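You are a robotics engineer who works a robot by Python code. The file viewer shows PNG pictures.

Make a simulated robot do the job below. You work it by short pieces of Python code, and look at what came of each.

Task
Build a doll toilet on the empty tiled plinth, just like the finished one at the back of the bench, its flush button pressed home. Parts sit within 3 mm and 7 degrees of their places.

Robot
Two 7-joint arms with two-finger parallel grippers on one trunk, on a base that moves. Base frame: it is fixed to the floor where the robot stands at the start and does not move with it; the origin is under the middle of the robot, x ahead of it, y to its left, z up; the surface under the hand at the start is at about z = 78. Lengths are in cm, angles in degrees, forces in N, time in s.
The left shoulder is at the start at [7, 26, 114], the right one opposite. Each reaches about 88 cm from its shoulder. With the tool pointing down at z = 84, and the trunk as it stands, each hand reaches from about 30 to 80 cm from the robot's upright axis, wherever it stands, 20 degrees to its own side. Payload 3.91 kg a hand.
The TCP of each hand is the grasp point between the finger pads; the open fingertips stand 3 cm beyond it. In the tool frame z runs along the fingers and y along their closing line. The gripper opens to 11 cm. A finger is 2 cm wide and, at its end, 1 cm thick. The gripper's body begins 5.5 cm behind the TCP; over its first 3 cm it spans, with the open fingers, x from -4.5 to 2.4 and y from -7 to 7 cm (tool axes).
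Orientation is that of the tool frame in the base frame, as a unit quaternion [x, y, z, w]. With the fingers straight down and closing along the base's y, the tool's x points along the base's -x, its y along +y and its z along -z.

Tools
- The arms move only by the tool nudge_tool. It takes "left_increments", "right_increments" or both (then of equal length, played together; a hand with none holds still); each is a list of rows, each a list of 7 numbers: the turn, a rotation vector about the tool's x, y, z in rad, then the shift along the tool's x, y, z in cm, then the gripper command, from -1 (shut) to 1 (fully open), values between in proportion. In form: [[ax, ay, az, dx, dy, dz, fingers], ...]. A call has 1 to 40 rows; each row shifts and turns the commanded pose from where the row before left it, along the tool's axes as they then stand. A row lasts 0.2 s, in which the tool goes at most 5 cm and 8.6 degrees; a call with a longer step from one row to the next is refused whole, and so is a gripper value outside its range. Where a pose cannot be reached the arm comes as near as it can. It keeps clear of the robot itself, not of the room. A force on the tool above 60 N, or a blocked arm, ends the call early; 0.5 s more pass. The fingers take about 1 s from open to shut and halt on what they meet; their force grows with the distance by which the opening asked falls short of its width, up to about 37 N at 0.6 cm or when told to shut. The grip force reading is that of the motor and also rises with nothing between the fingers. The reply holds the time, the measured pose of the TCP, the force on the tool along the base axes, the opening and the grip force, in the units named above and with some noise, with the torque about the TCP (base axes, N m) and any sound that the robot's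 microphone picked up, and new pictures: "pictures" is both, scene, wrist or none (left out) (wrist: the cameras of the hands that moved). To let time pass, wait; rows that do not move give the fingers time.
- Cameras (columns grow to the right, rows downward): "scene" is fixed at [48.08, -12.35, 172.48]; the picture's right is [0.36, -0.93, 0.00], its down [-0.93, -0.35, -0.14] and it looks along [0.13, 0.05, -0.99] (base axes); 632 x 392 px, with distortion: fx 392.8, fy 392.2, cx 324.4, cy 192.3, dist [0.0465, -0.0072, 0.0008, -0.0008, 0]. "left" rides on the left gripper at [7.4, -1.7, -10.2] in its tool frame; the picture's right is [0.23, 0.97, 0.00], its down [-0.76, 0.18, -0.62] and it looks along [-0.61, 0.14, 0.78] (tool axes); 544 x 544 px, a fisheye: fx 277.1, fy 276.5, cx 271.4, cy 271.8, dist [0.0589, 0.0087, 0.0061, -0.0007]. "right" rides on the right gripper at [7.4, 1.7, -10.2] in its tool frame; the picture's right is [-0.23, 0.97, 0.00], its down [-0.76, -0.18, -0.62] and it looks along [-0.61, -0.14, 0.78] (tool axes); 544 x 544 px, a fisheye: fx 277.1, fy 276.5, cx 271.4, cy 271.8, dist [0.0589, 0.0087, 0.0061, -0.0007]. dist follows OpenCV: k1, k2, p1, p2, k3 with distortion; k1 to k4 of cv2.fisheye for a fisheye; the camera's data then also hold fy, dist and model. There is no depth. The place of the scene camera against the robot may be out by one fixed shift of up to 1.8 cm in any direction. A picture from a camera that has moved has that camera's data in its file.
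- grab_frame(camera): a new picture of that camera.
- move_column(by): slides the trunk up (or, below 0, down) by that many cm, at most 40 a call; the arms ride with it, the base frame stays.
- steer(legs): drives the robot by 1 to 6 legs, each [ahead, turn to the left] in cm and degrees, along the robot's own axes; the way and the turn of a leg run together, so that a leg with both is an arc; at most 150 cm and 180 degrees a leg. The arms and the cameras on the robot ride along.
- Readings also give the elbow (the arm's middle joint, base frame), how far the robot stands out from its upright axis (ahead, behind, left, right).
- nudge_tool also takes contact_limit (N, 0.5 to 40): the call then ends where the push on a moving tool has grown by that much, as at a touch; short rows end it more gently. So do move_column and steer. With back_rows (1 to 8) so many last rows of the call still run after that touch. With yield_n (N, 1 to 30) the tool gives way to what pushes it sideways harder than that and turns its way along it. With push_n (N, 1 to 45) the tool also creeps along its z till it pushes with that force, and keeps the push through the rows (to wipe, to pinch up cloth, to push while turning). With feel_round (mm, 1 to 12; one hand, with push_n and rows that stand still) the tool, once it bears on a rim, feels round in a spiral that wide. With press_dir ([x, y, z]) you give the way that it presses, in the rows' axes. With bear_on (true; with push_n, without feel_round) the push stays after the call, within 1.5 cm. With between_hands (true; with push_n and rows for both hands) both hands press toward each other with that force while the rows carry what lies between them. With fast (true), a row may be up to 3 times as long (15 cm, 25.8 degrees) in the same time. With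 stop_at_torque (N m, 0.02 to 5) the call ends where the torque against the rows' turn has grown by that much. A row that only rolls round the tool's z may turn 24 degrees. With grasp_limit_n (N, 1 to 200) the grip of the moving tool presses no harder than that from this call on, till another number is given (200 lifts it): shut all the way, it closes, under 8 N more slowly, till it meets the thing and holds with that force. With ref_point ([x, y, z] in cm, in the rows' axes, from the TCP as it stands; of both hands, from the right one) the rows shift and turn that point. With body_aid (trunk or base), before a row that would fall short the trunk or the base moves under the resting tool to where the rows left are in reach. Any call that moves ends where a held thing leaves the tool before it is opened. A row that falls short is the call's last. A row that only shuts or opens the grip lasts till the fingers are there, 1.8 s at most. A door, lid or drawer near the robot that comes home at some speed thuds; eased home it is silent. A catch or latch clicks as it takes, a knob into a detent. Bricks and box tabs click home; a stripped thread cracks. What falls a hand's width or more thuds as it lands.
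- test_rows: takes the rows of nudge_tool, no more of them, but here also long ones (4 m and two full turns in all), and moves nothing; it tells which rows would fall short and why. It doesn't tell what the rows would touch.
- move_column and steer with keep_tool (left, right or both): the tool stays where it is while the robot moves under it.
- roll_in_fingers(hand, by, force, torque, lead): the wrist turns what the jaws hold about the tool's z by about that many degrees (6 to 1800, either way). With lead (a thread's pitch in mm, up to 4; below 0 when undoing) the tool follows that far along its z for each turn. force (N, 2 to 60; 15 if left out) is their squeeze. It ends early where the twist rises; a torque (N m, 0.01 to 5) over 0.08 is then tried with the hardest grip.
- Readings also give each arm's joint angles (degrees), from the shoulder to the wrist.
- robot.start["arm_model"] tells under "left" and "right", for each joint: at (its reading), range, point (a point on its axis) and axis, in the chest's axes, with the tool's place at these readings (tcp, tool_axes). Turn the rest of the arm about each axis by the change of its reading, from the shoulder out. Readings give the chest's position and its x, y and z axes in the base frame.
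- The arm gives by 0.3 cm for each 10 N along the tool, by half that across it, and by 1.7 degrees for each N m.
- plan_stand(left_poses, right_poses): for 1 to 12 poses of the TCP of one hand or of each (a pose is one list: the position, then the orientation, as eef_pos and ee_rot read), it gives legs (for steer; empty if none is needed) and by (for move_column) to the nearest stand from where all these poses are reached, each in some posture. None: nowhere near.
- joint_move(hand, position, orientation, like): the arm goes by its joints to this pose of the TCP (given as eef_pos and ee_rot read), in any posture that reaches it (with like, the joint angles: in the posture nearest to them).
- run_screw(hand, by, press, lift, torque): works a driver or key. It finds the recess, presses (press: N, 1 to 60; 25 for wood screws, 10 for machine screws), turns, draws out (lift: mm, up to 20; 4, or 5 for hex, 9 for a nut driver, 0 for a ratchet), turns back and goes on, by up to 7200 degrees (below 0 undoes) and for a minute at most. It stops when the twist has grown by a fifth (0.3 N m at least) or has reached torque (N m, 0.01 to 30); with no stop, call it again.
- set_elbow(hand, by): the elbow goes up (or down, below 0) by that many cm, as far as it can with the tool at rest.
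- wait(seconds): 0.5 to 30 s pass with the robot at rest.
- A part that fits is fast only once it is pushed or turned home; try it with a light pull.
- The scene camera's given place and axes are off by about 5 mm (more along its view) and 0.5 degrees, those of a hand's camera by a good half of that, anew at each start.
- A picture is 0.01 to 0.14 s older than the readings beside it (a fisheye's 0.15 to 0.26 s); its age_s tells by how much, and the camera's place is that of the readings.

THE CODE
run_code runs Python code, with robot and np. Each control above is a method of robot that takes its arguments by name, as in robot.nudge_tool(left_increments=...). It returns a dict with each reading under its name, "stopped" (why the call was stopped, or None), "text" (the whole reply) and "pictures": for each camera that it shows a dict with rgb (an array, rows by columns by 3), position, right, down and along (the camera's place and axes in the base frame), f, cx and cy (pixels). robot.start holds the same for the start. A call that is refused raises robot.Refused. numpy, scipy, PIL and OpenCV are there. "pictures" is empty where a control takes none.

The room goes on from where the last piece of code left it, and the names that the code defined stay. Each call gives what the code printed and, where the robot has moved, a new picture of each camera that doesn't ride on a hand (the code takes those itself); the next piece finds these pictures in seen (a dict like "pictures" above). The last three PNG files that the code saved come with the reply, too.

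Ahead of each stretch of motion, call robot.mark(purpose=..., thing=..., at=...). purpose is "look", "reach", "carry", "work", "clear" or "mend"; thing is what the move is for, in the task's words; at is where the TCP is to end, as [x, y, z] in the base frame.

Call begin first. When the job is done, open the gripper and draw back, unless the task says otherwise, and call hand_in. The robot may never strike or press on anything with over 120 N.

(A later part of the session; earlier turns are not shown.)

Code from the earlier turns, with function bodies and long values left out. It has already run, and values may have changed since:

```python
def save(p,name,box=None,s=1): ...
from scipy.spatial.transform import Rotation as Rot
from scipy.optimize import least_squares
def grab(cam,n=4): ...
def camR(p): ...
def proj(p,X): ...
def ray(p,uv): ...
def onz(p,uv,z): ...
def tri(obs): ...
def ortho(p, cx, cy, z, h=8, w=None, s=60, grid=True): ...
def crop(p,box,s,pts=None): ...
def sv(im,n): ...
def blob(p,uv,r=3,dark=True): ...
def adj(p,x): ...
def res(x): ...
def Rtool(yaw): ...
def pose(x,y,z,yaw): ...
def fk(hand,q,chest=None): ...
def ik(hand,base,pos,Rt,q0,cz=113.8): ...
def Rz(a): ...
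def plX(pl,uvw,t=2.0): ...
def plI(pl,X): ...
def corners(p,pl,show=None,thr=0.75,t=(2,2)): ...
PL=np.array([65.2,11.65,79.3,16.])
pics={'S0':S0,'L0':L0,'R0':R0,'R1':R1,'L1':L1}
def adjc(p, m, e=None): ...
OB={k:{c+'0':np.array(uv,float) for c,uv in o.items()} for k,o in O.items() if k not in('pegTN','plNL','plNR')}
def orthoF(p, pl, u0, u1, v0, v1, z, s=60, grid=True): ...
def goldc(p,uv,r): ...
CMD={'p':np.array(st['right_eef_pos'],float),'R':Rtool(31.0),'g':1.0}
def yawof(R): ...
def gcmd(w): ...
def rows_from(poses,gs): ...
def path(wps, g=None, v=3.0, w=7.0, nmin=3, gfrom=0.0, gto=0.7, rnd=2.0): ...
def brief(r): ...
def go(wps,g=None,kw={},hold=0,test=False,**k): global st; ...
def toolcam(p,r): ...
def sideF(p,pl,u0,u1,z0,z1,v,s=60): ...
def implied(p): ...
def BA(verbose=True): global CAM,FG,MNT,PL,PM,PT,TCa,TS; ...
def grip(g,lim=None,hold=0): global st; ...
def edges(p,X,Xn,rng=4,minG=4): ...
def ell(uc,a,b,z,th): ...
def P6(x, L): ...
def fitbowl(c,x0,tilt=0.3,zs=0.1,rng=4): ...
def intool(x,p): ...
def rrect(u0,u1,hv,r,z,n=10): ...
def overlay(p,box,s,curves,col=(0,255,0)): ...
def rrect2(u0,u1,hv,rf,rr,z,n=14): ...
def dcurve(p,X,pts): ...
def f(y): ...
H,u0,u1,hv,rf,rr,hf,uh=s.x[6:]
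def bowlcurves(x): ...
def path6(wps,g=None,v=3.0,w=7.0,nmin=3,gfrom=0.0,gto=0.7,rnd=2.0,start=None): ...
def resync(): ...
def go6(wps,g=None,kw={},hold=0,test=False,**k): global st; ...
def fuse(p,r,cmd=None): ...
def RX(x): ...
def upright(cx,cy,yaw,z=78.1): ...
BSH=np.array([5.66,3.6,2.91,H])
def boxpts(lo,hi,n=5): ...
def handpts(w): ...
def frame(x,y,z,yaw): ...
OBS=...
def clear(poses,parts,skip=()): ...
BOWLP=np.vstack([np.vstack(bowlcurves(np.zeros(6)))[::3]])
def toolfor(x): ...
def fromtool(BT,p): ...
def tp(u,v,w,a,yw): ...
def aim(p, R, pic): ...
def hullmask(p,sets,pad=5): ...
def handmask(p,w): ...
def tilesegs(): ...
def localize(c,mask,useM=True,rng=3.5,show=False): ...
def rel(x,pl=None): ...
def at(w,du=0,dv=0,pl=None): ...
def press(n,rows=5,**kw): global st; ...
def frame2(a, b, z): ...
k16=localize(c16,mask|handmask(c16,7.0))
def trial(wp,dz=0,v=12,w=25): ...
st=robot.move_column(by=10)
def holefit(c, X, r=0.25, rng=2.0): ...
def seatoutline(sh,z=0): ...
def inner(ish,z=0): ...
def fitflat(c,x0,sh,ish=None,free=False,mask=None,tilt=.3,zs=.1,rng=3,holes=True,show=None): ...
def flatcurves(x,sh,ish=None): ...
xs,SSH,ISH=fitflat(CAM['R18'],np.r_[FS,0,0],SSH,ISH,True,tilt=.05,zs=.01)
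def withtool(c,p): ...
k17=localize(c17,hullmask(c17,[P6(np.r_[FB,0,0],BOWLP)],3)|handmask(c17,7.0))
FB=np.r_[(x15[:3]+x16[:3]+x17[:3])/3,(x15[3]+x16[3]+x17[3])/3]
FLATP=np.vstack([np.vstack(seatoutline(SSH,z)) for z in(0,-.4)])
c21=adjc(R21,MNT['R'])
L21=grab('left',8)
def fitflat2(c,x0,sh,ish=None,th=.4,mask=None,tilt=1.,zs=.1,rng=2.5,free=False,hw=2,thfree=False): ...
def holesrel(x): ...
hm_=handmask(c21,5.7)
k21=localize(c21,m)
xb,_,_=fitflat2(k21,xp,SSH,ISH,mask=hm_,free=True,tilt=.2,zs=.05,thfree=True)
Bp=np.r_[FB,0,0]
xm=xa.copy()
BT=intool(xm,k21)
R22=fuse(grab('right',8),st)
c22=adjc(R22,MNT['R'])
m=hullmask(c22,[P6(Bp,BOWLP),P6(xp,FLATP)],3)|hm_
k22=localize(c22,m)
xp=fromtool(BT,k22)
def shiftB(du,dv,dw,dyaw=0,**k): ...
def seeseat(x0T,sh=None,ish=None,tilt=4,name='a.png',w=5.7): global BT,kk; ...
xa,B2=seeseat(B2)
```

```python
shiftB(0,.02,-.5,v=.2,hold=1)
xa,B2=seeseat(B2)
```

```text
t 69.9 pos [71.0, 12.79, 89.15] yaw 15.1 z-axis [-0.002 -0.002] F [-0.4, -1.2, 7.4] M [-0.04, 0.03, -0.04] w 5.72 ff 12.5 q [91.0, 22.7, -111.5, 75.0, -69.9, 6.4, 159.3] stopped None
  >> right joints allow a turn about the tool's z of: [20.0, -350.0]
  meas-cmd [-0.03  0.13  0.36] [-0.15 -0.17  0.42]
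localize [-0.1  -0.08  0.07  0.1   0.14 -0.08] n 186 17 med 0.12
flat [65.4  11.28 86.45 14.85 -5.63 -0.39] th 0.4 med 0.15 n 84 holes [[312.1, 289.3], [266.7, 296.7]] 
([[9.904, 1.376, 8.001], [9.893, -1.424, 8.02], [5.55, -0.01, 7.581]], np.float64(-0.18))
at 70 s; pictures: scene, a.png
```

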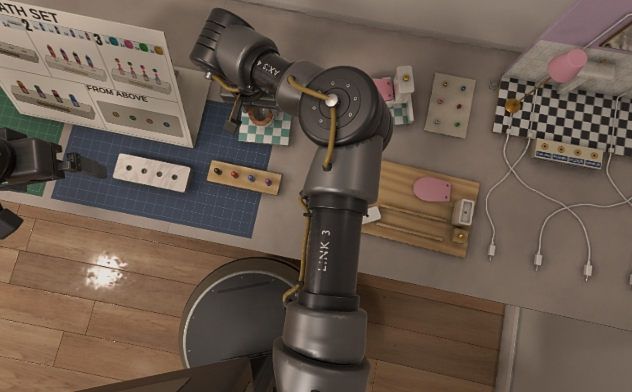

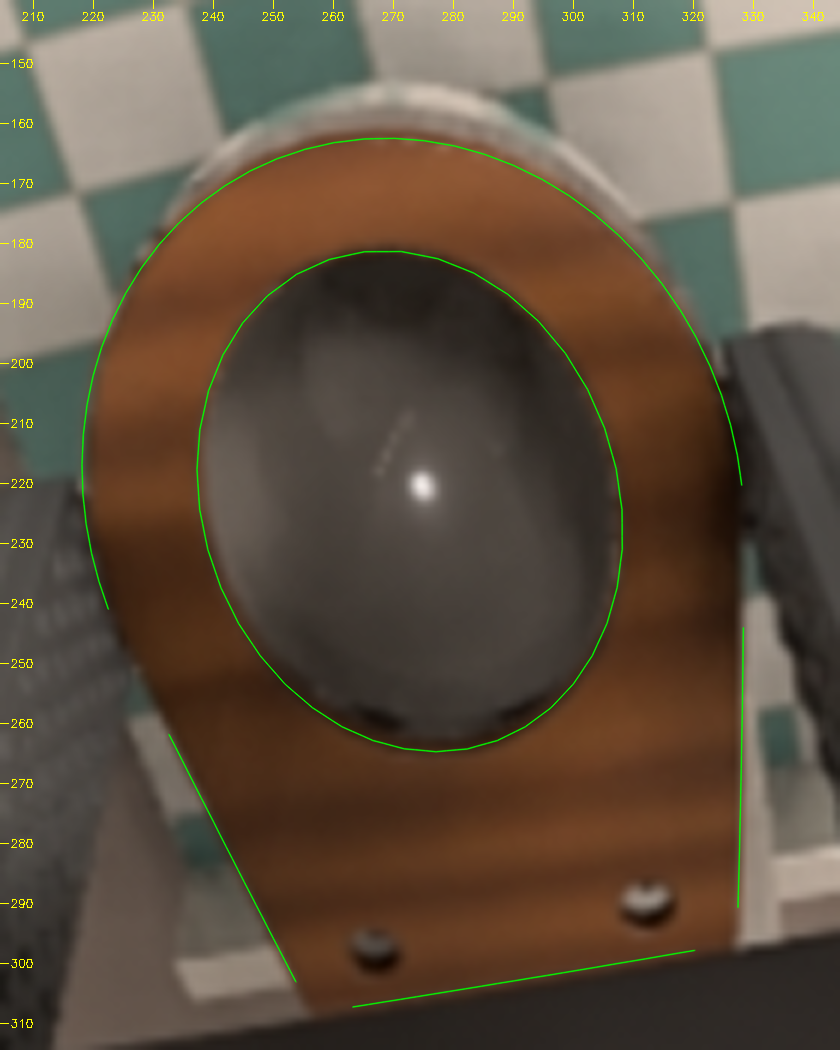

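```python
L23=grab('left',10); S23=grab('scene',8)
def locL(Lp):
    c=adjc(Lp,MNT['L']); ck=corners(c,PL,thr=.93); X=plX(PL,np.c_[np.array(list(ck))*2.,np.zeros(len(ck))]); U=np.array([v[0] for v in ck.values()])
    s=least_squares(lambda y:np.r_[(proj(adjc(c,np.zeros(6),y),X)-U).ravel()/.15,y[:3]/.12,y[3:]/.15],np.zeros(6),loss='soft_l1'); print('L',len(ck),s.x.round(2)); return adjc(c,np.zeros(6),s.x)
l23=locL(L23)
kt=withtool(kk,None)
fc=[kt['tp']+kt['tR'].apply(np.array([[-1,s*2.9,3],[1,s*2.9,3],[1,s*3.9,3],[-1,s*3.9,3],[-1,s*2.9,3]])) for s in(-1,1)]
print(plI(FB,np.vstack(fc)).round(2)[[0,1,5,6]])
cv_=flatcurves(xa,SSH,ISH)+[P6(Bp,ell(*BSH,np.linspace(0,6.3,50)))]+fc
sv(np.hstack([crop(l23,(45,170,105,255),11),overlay(l23,(45,170,105,255),11,cv_)]),'a.png')
l21=locL(L21)
sv(np.hstack([crop(l21,(45,170,105,255),11),overlay(l21,(45,170,105,255),11,flatcurves(xm,SSH,ISH)+[P6(Bp,ell(*BSH,np.linspace(0,6.3,50)))]+[P6(xm,a) for a in seatoutline(SSH,-.4)])]),'b.png')
```

```text
L 11 [-0.1  -0.05  0.02 -0.06  0.11 -0.02]
[[ 6.62 -2.93  6.77]
 [ 4.62 -2.93  6.78]
 [ 6.63  2.87  6.77]
 [ 4.63  2.87  6.78]]
L 11 [-0.04 -0.03  0.01 -0.04  0.05  0.  ]
at 70 s; pictures: a.png, b.png
```

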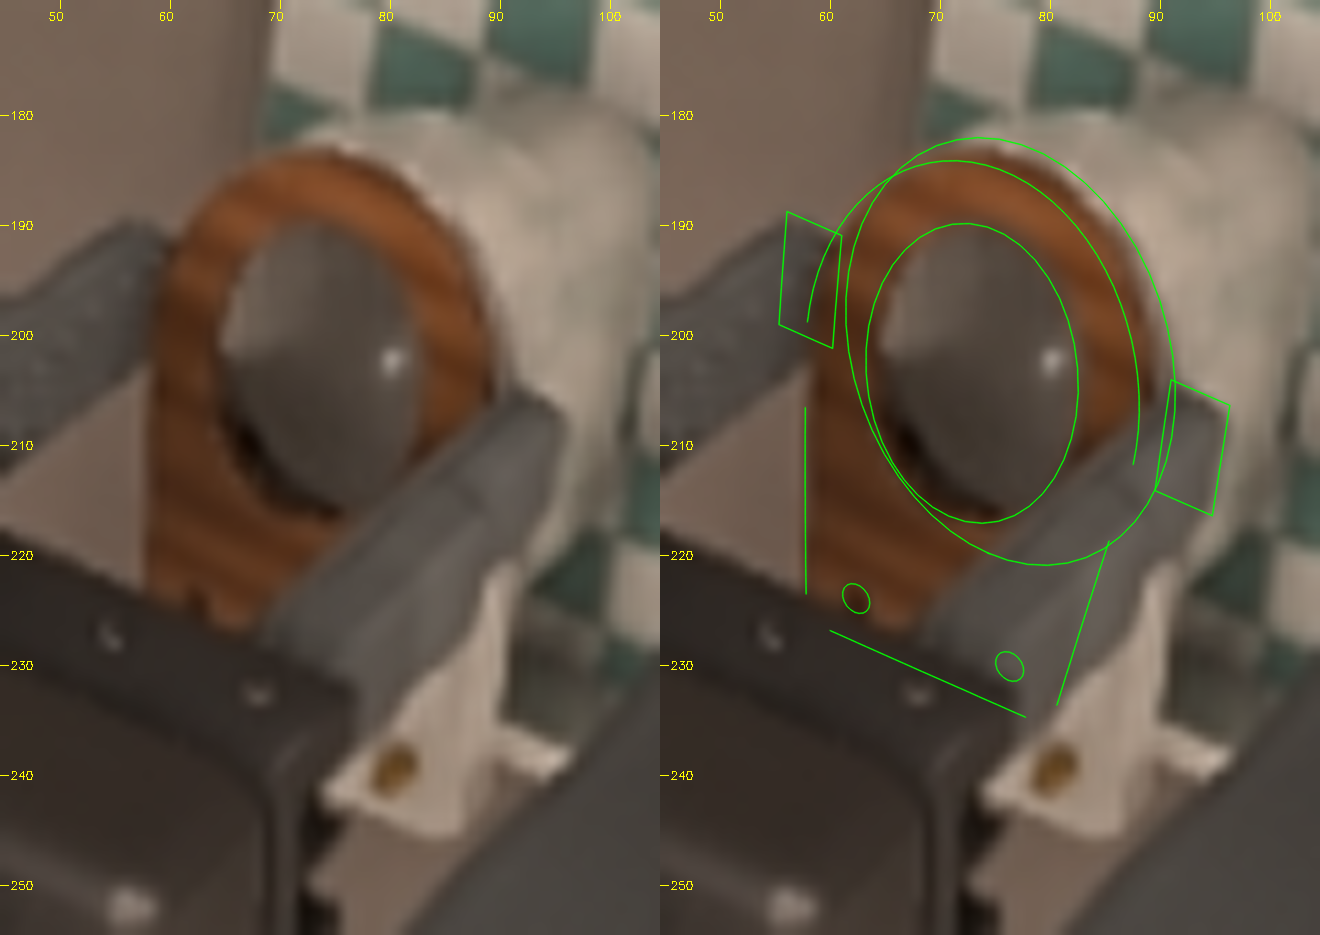

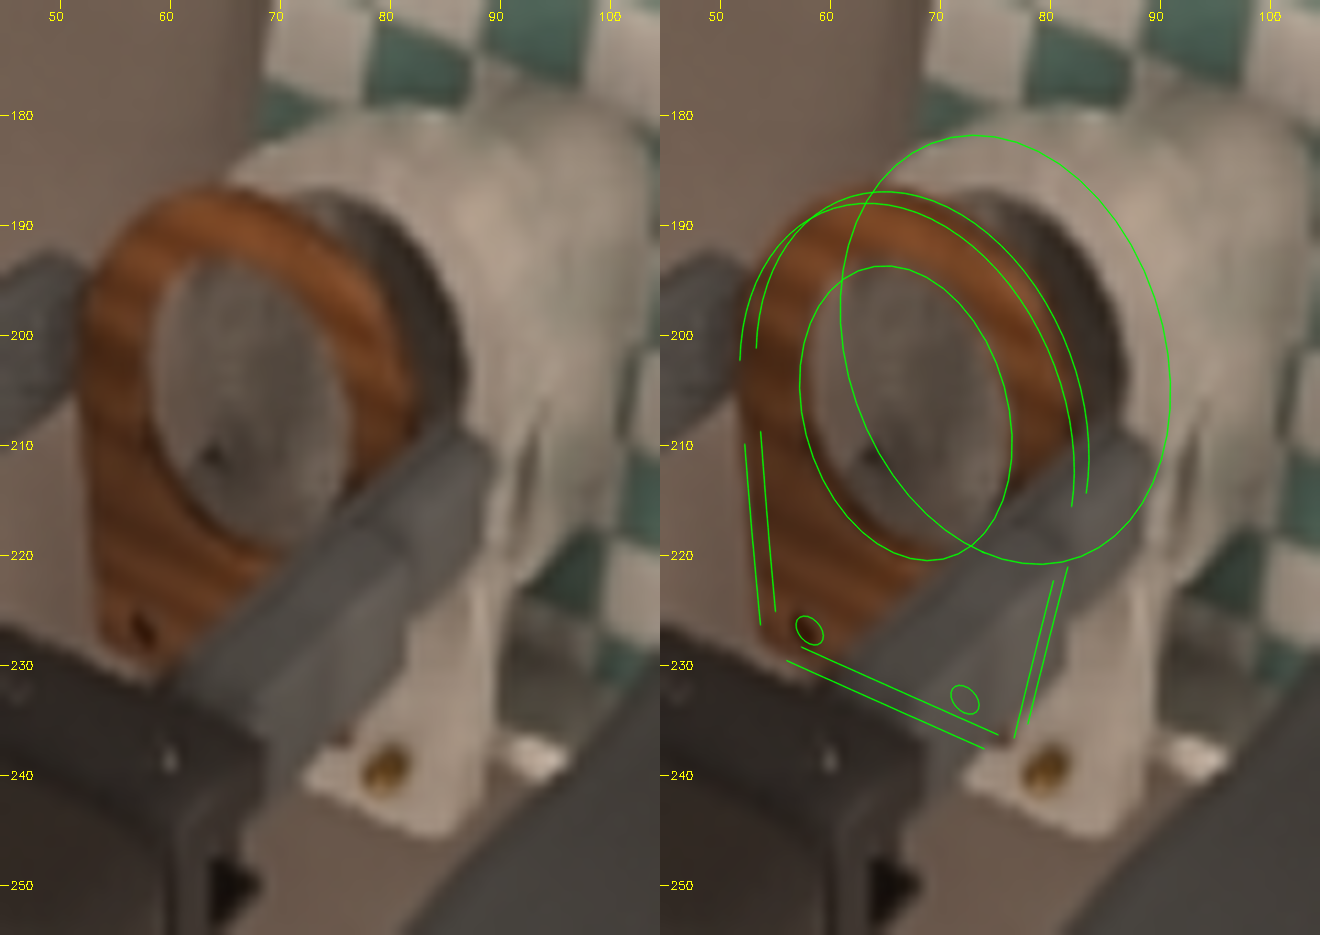

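```python
Rz23=grab('right',16); kk2=dict(kk); kk2['rgb']=np.clip(Rz23['rgb'].astype(float)*1.8,0,255).astype(np.uint8)
th=np.linspace(0,6.3,30)
def pincurves(): 
    out=[]
    for v in(-1.4,1.4):
        out+=[P6(Bp,[[9.97,v,H+1.2]]),P6(Bp,np.c_[9.97+.19*np.cos(th),v+.19*np.sin(th),0*th+H+1.02])]
    return out
def bright(c,g=1.8):
    q=dict(c); q['rgb']=np.clip(c['rgb'].astype(float)*g,0,255).astype(np.uint8); return q
sv(np.vstack([crop(kk2,(255,276,327,308),16),overlay(kk2,(255,276,327,308),16,pincurves())]),'a.png')
sv(np.vstack([crop(bright(k22),(255,276,327,308),16),overlay(bright(k22),(255,276,327,308),16,pincurves())]),'b.png')
sv(np.hstack([overlay(k16,(225,225,330,310),6,pincurves()),overlay(k17,(240,160,320,225),8,pincurves())[:510]]),'c.png')
```

```text
at 70 s; pictures: a.png, b.png, c.png
```

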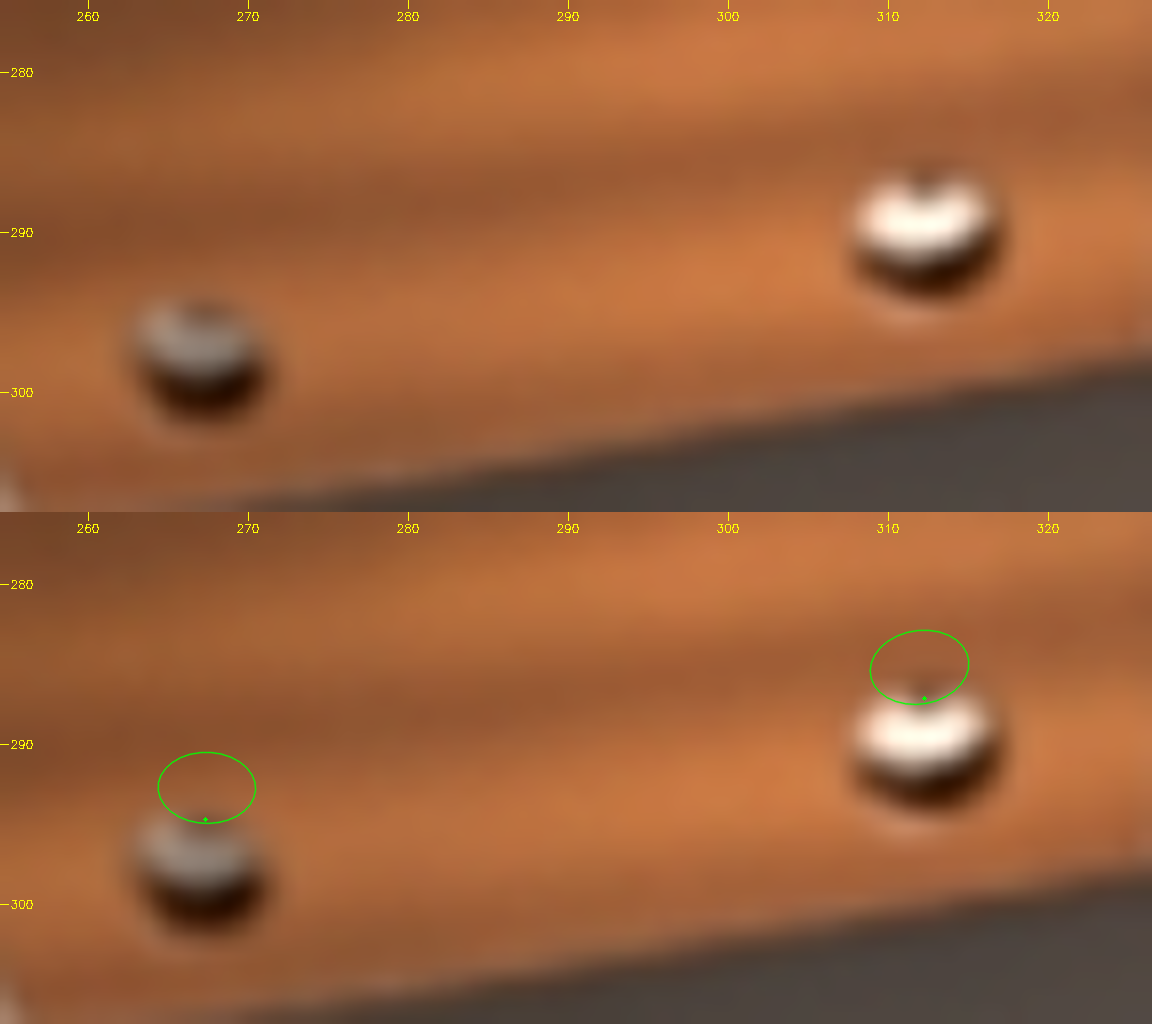

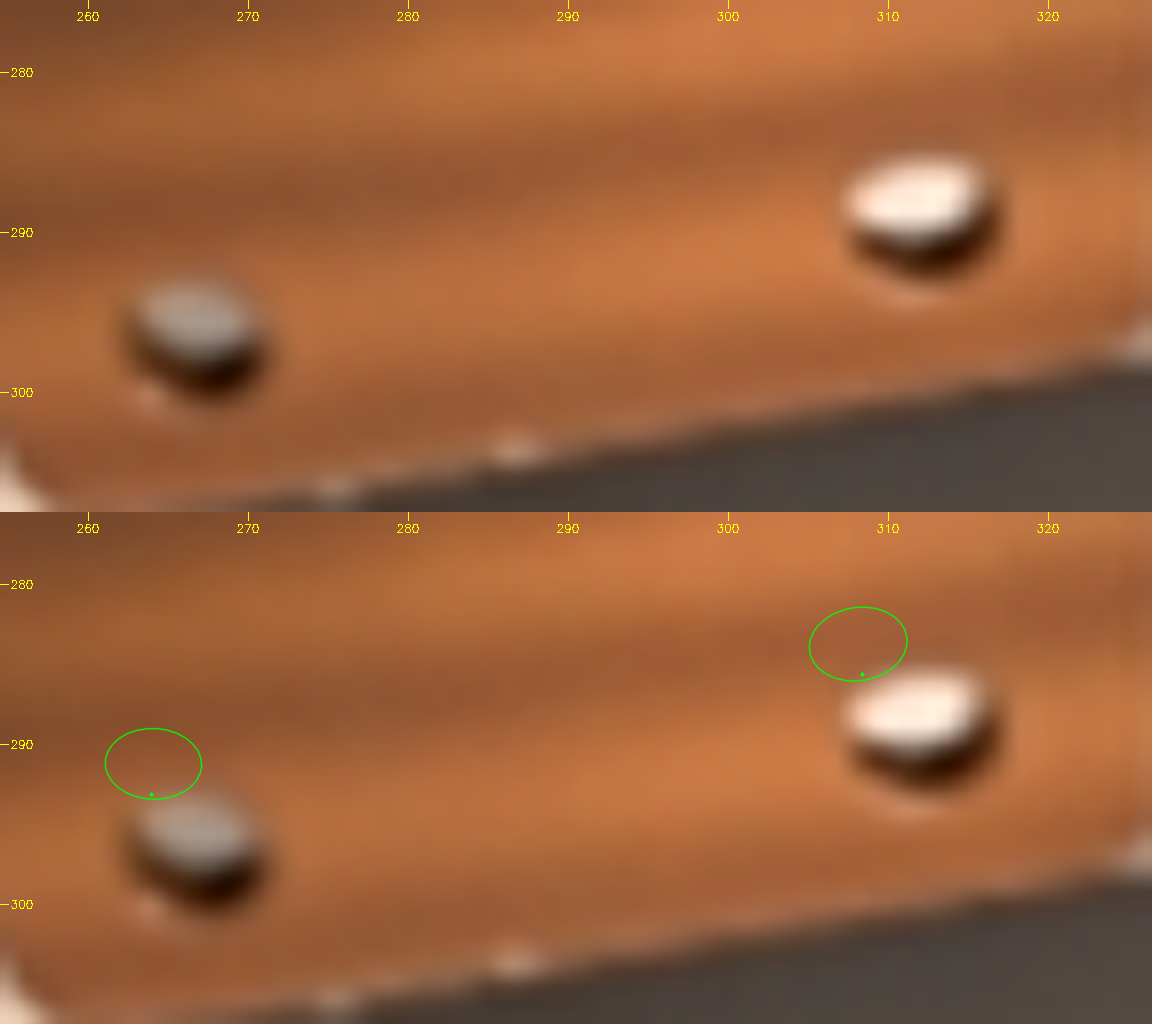

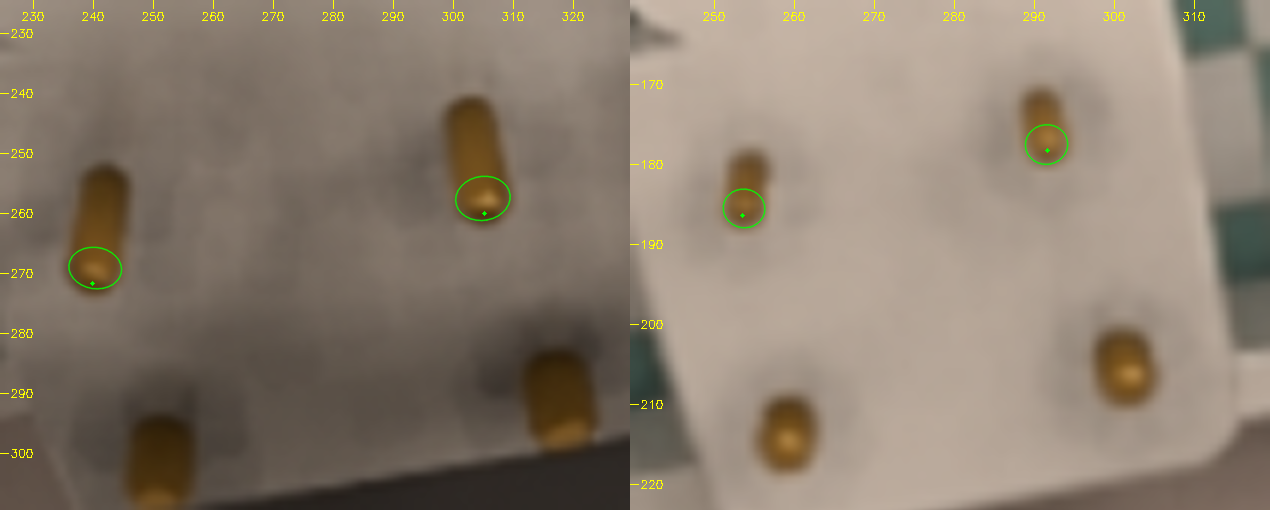

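```python
p0=CMD['p'].copy(); B_=Rz(FB[3])
go6([(p0+B_@[-.02,0,.2],CMD['R']),(p0+B_@[-.14,0,.17],CMD['R']),(p0+B_@[-.14,0,-.25],CMD['R'])],v=.14,rnd=.04,kw={'contact_limit':5},hold=1)
xa,B2=seeseat(B2)
kk2=bright(kk)
sv(np.vstack([crop(kk2,(255,270,327,302),16),overlay(kk2,(255,270,327,302),16,pincurves())]),'b.png')
```

```text
t 71.0 pos [70.99, 12.86, 89.07] yaw 15.1 z-axis [-0.004 -0.003] F [-0.3, -0.7, 1.5] M [0.0, -0.02, -0.02] w 5.72 ff 12.6 q [90.8, 22.7, -111.5, 75.1, -69.8, 6.3, 159.5] stopped stopped in row 3 (right hand): the force on the tool changed by as much as was asked; the commanded pose now lies on the row's line, as far along as the tool got
  >> right joints allow a turn about the tool's z of: [20.0, -350.0]
  >> stopped in row 3 (right hand): the force on the tool changed by as much as was asked; the commanded pose now lies on the row's line, as far along as the tool got
  meas-cmd [0.09 0.24 0.53] [-0.17 -0.06  0.42]
localize [-0.09 -0.01 -0.06  0.08  0.17 -0.02] n 186 16 med 0.11
flat [ 6.534e+01  1.133e+01  8.640e+01  1.441e+01 -4.480e+00 -2.000e-02] th 0.4 med 0.19 n 83 holes [[311.3, 289.5], [265.8, 296.7]] 
([[9.885, 1.368, 7.754], [9.855, -1.432, 7.755], [5.513, 0.015, 7.413]], np.float64(-0.62))
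at 71 s; pictures: scene, a.png, b.png
```

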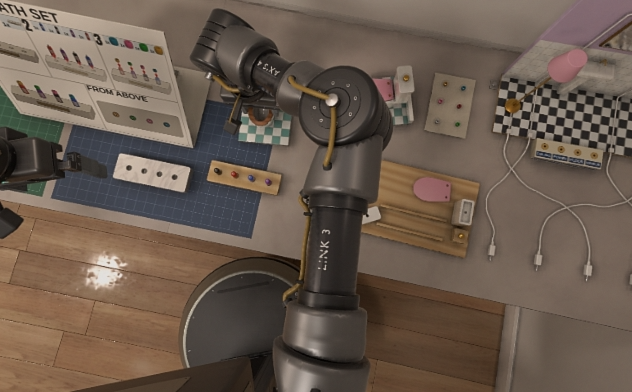

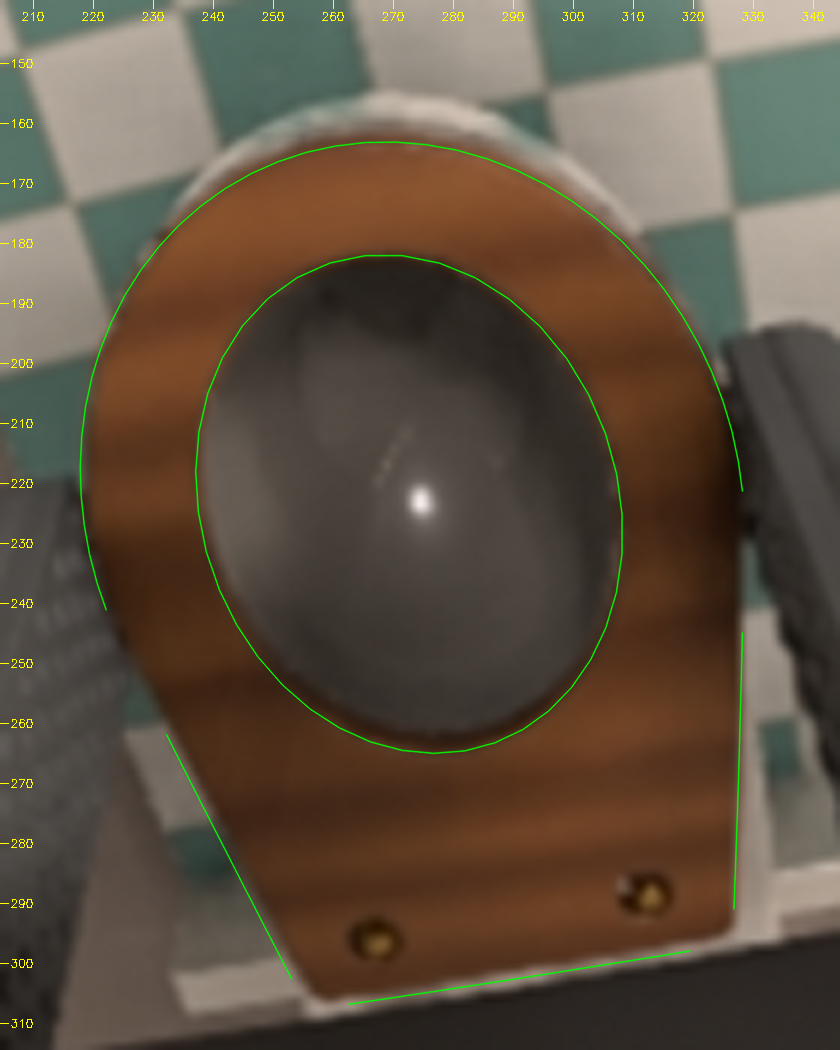

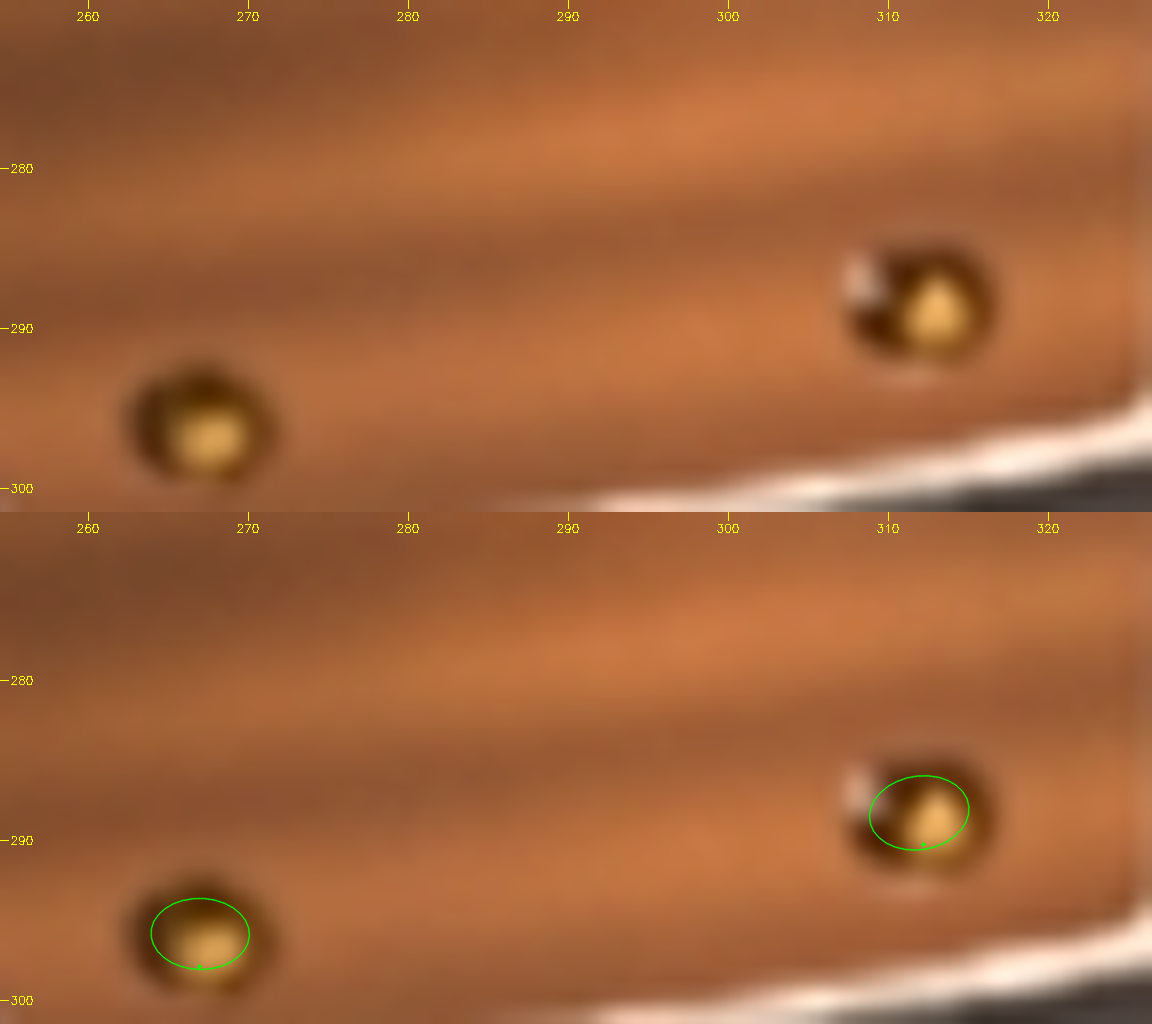

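```python
robot.mark(purpose='clear',thing='toilet seat',at=list(CMD['p']+[0,0,3]))
go6([(CMD['p']+[0,0,.1],CMD['R'])],g=gcmd(6.8),nmin=3,gto=.7,hold=3)
R24=fuse(grab('right',8),st); c24=adjc(R24,MNT['R']); L24=grab('left',8)
xe=at(H+.32,pl=FB)
k24=localize(c24,hullmask(c24,[P6(Bp,BOWLP),P6(xe,FLATP)],3)|handmask(c24,6.8))
sv(np.hstack([crop(k24,(205,140,345,315),5),overlay(k24,(205,140,345,315),5,flatcurves(xe,SSH,ISH)+pincurves())]),'a.png')
l24=locL(L24)
sv(np.hstack([crop(l24,(45,170,105,255),11),overlay(l24,(45,170,105,255),11,flatcurves(xe,SSH,ISH))]),'b.png')
```

```text
t 72.8 pos [70.9, 12.75, 89.03] yaw 15.1 z-axis [-0.004 -0.001] F [-0.4, 0.1, 0.0] M [0.0, -0.03, -0.01] w 6.84 ff 0.1 q [90.8, 22.8, -111.5, 75.2, -69.8, 6.3, 159.3] stopped None
  >> right joints allow a turn about the tool's z of: [20.0, -350.0]
  meas-cmd [-0.07  0.02 -0.12] [0.11 0.   0.11]
localize [-0.05 -0.03 -0.02  0.02  0.09  0.01] n 198 16 med 0.11
L 12 [ 0.01  0.    0.05  0.04 -0.1   0.03]
at 73 s; pictures: scene, a.png, b.png
```

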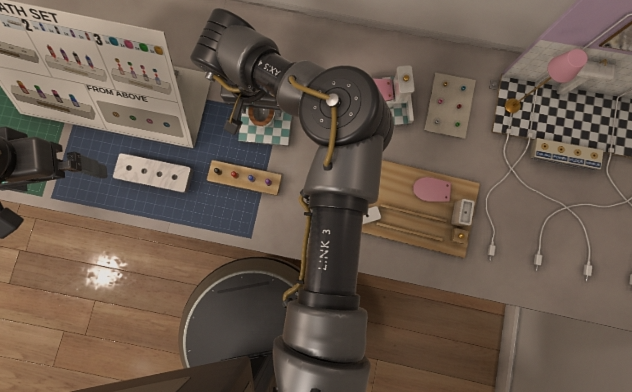

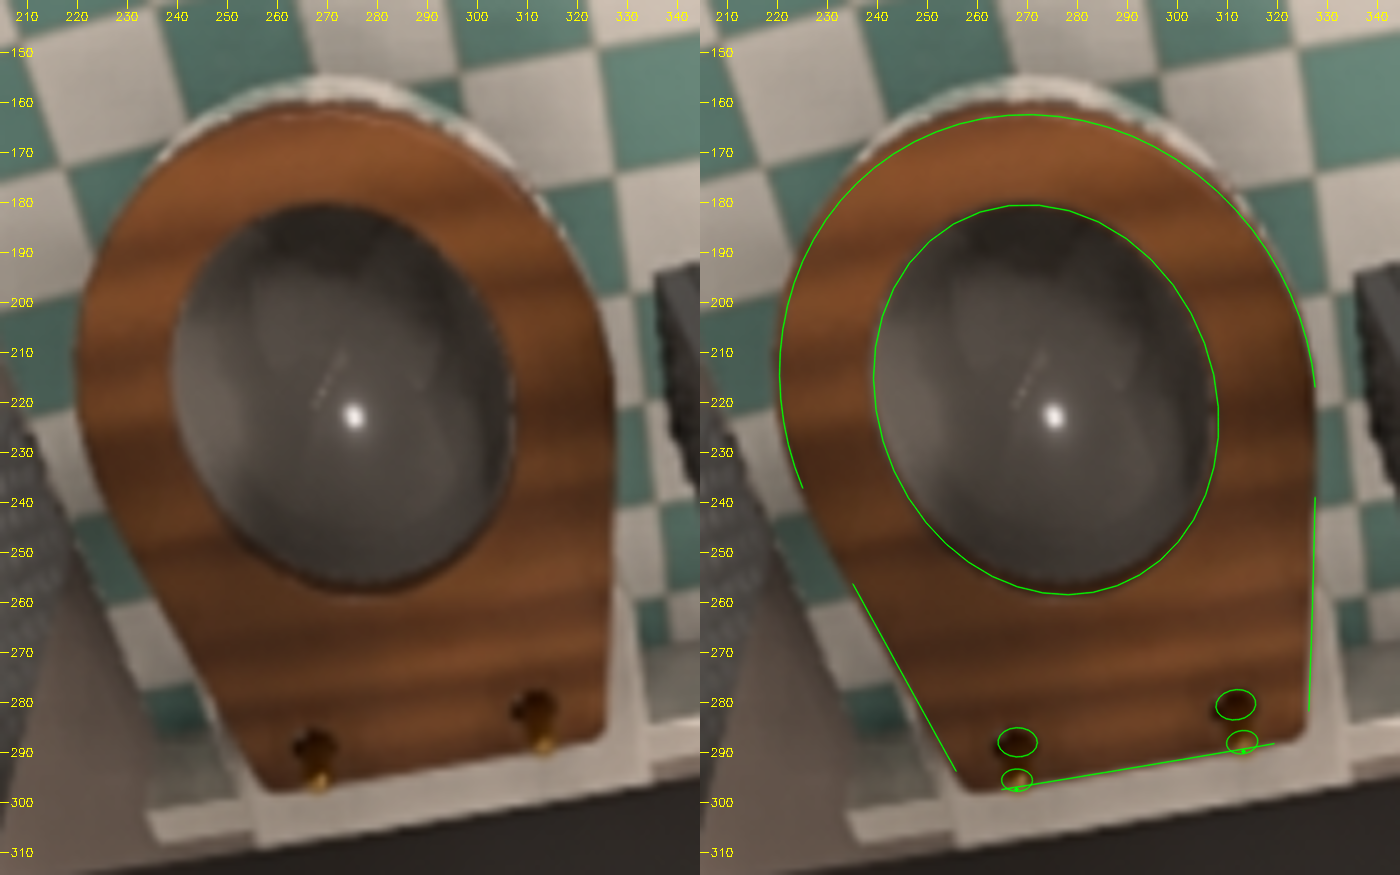

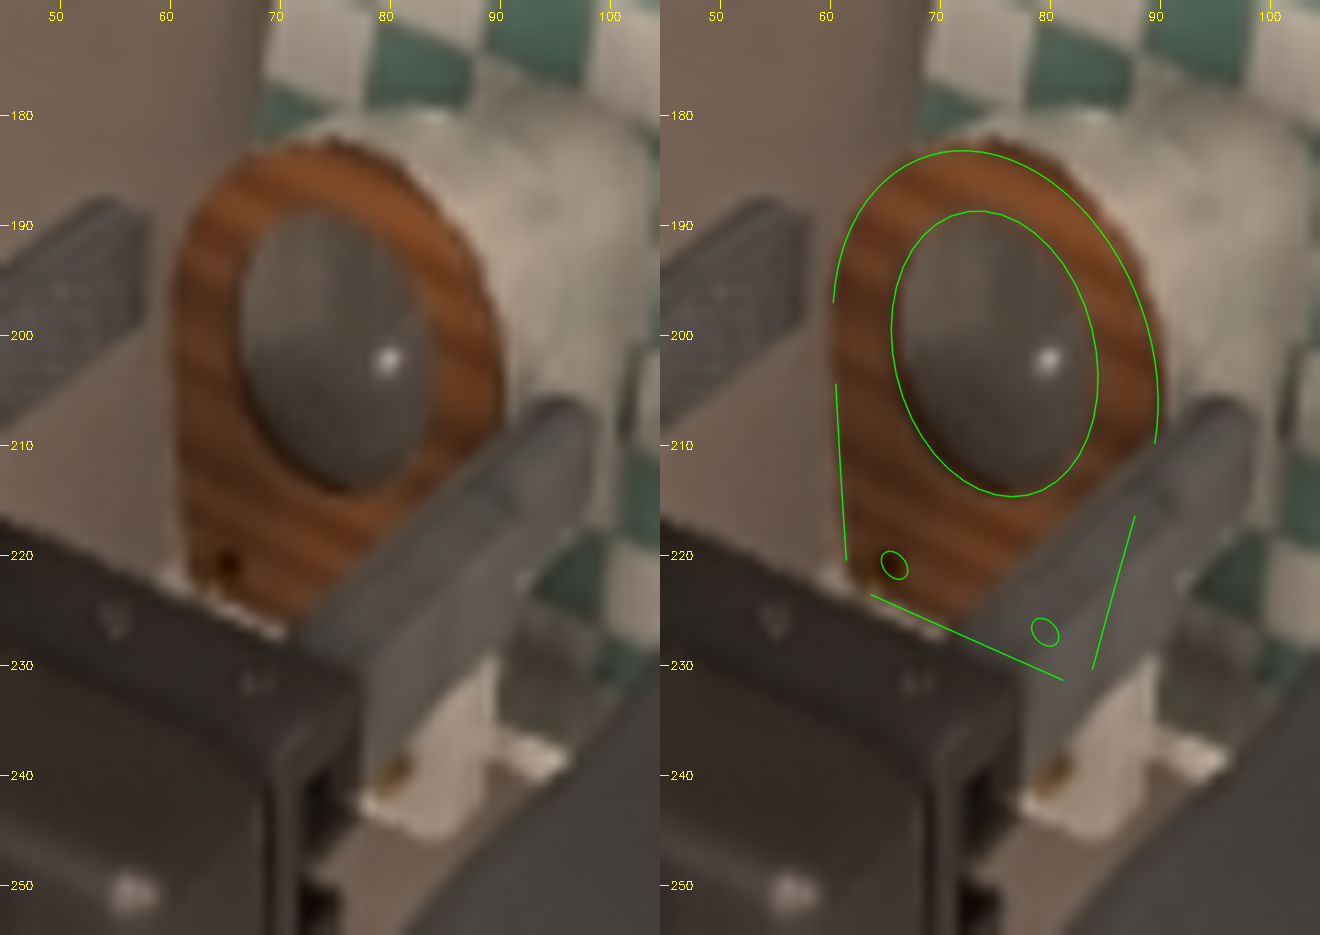

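```python
FL=frame2(PT['pinkF'],PT['pinkN'],79.11); G=plX(FL,[5.6,0,2.65]); print(FL,G)
OBS['bowl']=(FB,[2,-2.95,0],[14.2,2.95,H+.35])
robot.mark(purpose='reach',thing='pink toilet lid',at=list(G))
Rl=Rtool(FL[3]+180)
wp=[(CMD['p']+[0,0,3.2],CMD['R']),(np.r_[G[:2]+[0,4],89.5],Rtool(FL[3]+175)),(np.r_[G[:2],85.5],Rl)]
K=dict(v=3.4,w=7.5,rnd=1.5)
rows,poses,_=path6(wp,**K); clear(poses,handpts(6.8)); t=robot.test_rows(right_increments=rows)['text']; print(len(rows),t)
if t.startswith('every'):
    go6(wp,hold=1,**K)
    R25=fuse(grab('right',8),st); c25=adjc(R25,MNT['R']); save(R25,'r.png',None,2)
    sv(orthoF(c25,FL,0,16,-7,6,0,60),'a.png')
```

```text
[ 67.66646076 -23.76942713  79.11       -76.35885716] [ 68.98716474 -29.21146177  81.76      ]
{('fing', 'bowl'): (0.64, 0)}
17 every row is in reach
t 76.7 pos [68.96, -29.21, 85.32] yaw 103.3 z-axis [-0.002  0.001] F [0.0, -0.1, 0.5] M [-0.01, 0.0, -0.01] w 6.84 ff 0.1 q [93.5, 80.0, -121.4, 98.9, -62.3, -3.4, 35.4] stopped None
  >> right joints allow a turn about the tool's z of: [130.0, -210.0]
  meas-cmd [-0.03  0.   -0.18] [ 0.07  0.09 -0.32]
at 77 s; pictures: scene, r.png, a.png
```

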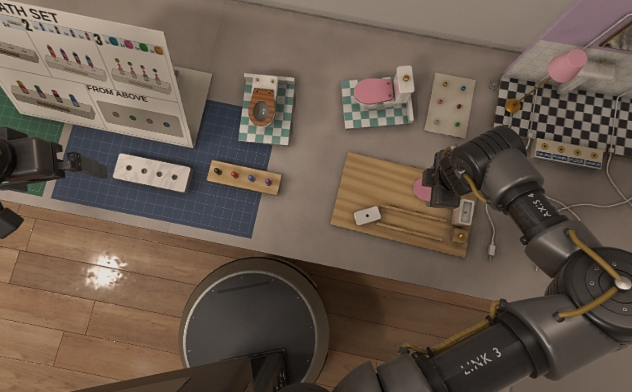

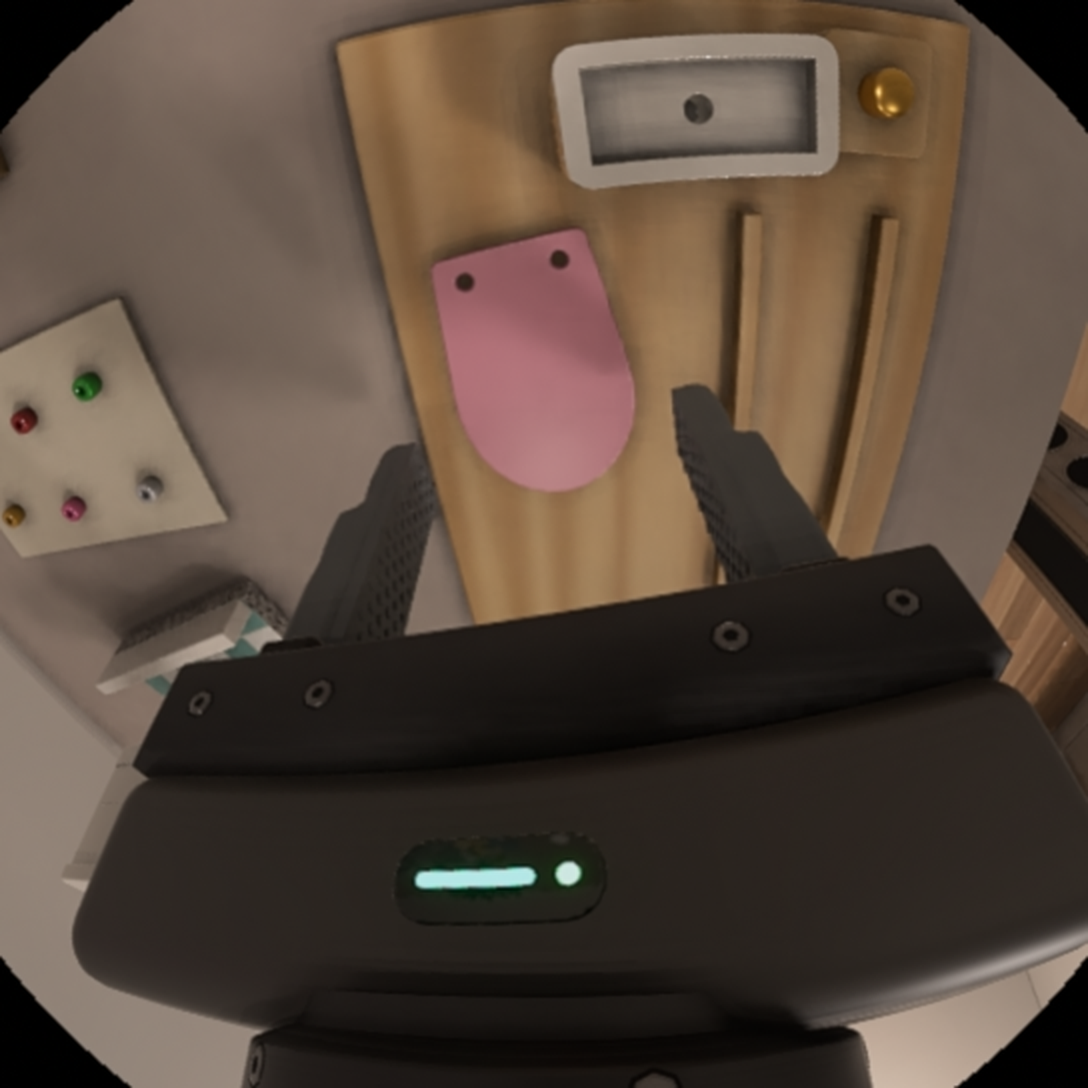

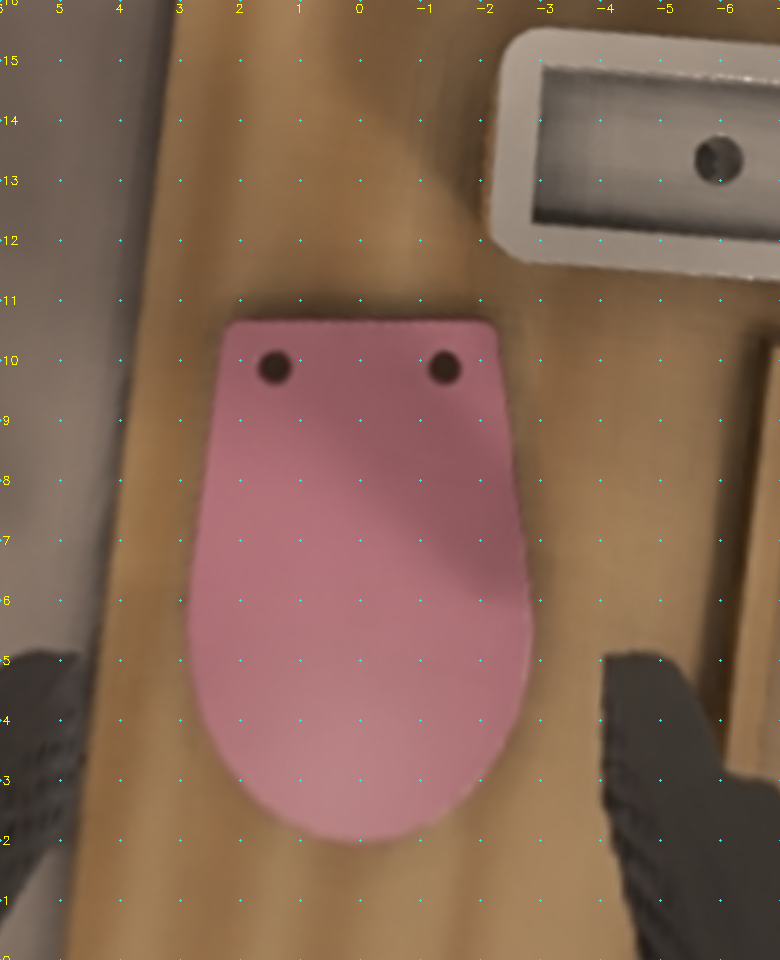

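```python
pics['R25']=R25
for k,uv in (('pinkF',(232.3,140.8)),('pinkN',(279.6,129.6))):
    OB[k]['R25'],r=holefit(c25,onz(c25,uv,PT[k][2])); print(k,OB[k]['R25'].round(1),round(r,3))
OB['tank']['R25'],r=holefit(c25,onz(c25,(349,54),PT['tank'][2]),.29); print(r)
OB['trayFR']['R25']=np.array([167.8,22]); OB['trayNR']['R25']=np.array([484.5,12.5])
BA(False); print({k:PT[k].round(2) for k in('pinkF','pinkN','tank','trayFR','button')},PL.round(2),MNT['R'].round(2))
k25=withtool(CAM['R25'],R25)
FL=frame2(PT['pinkF'],PT['pinkN'],(PT['pinkF'][2]+PT['pinkN'][2])/2)
xl,LSH,_=fitflat(k25,np.r_[FL,0,0],SSH,None,True,tilt=.05,zs=.01)
G=P6(xl,[[5.6,0,2.96-.35]])[0]; Rl=Rtool(xl[3]+180); print(G)
go6([aim(G+[0,0,.55],Rl,k25)],g=gcmd(6.6),v=1.4,gto=1)
go6([(CMD['p']-[0,0,.85],CMD['R'])],v=.15,kw={'contact_limit':2.5})
R26=fuse(grab('right',8),st); c26=adjc(R26,MNT['R'])
x26=fitflat(c26,xl,LSH,None,mask=handmask(c26,6.6),tilt=.1,zs=.5)
B=intool(x26,c26); print('lid in tool',B[0].round(2),B[1].as_matrix().round(3))
sv(overlay(c26,(170,110,380,310),5,flatcurves(x26,LSH)),'a.png')
```

```text
pinkF [231.9 140.8] 0.267
pinkN [279.3 129.3] 0.264
0.29981295356155235
{'pinkF': array([ 71.38, -33.12,  79.16]), 'pinkN': array([ 68.65, -33.78,  79.15]), 'tank': array([ 66.06, -37.79,  83.31]), 'trayFR': array([ 74.65, -40.11,  78.69]), 'button': array([ 61.05, -39.13,  81.39])} [65.39 11.28 79.37 15.25] [-0.1   0.32  0.01 -0.42  0.01 -0.25]
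flat [ 6.769e+01 -2.375e+01  7.916e+01 -7.650e+01 -1.000e-02  0.000e+00] med 0.05 n 71 (array([ 5.65,  3.52,  2.84, 10.74,  2.23]), None)
[ 68.99336096 -29.1963913   81.76716163]
t 78.7 pos [68.94, -29.22, 82.46] yaw 103.6 z-axis [0.001 0.004] F [-1.1, -0.5, -0.2] M [-0.01, 0.02, 0.0] w 6.61 ff 0.1 q [88.7, 77.9, -122.4, 96.3, -56.4, -3.7, 34.7] stopped None
  >> right joints allow a turn about the tool's z of: [140.0, -210.0]
  meas-cmd [-0.08 -0.13 -0.15] [ 0.33  0.05 -0.27]
t 80.8 pos [68.94, -29.14, 81.76] yaw 103.6 z-axis [0.001 0.004] F [-0.3, -0.1, 0.6] M [0.02, 0.01, 0.01] w 6.61 ff 0.0 q [87.6, 77.4, -122.5, 95.7, -55.2, -3.7, 34.7] stopped stopped in row 8 (right hand): the force on the tool changed by as much as was asked; the commanded pose now lies on the row's line, as far along as the tool got
  >> right joints allow a turn about the tool's z of: [140.0, -210.0]
  >> stopped in row 8 (right hand): the force on the tool changed by as much as was asked; the commanded pose now lies on the row's line, as far along as the tool got
  meas-cmd [-0.08 -0.05  0.  ] [ 0.33  0.05 -0.27]
flat [ 6.758e+01 -2.372e+01  7.921e+01 -7.637e+01 -5.000e-02 -1.000e-02] med 0.07 n 71 
lid in tool [-5.61  0.04  2.61] [[ 1.    -0.001 -0.004]
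 [-0.001 -1.    -0.002]
 [-0.004  0.002 -1.   ]]
at 81 s; pictures: scene, a.png
```

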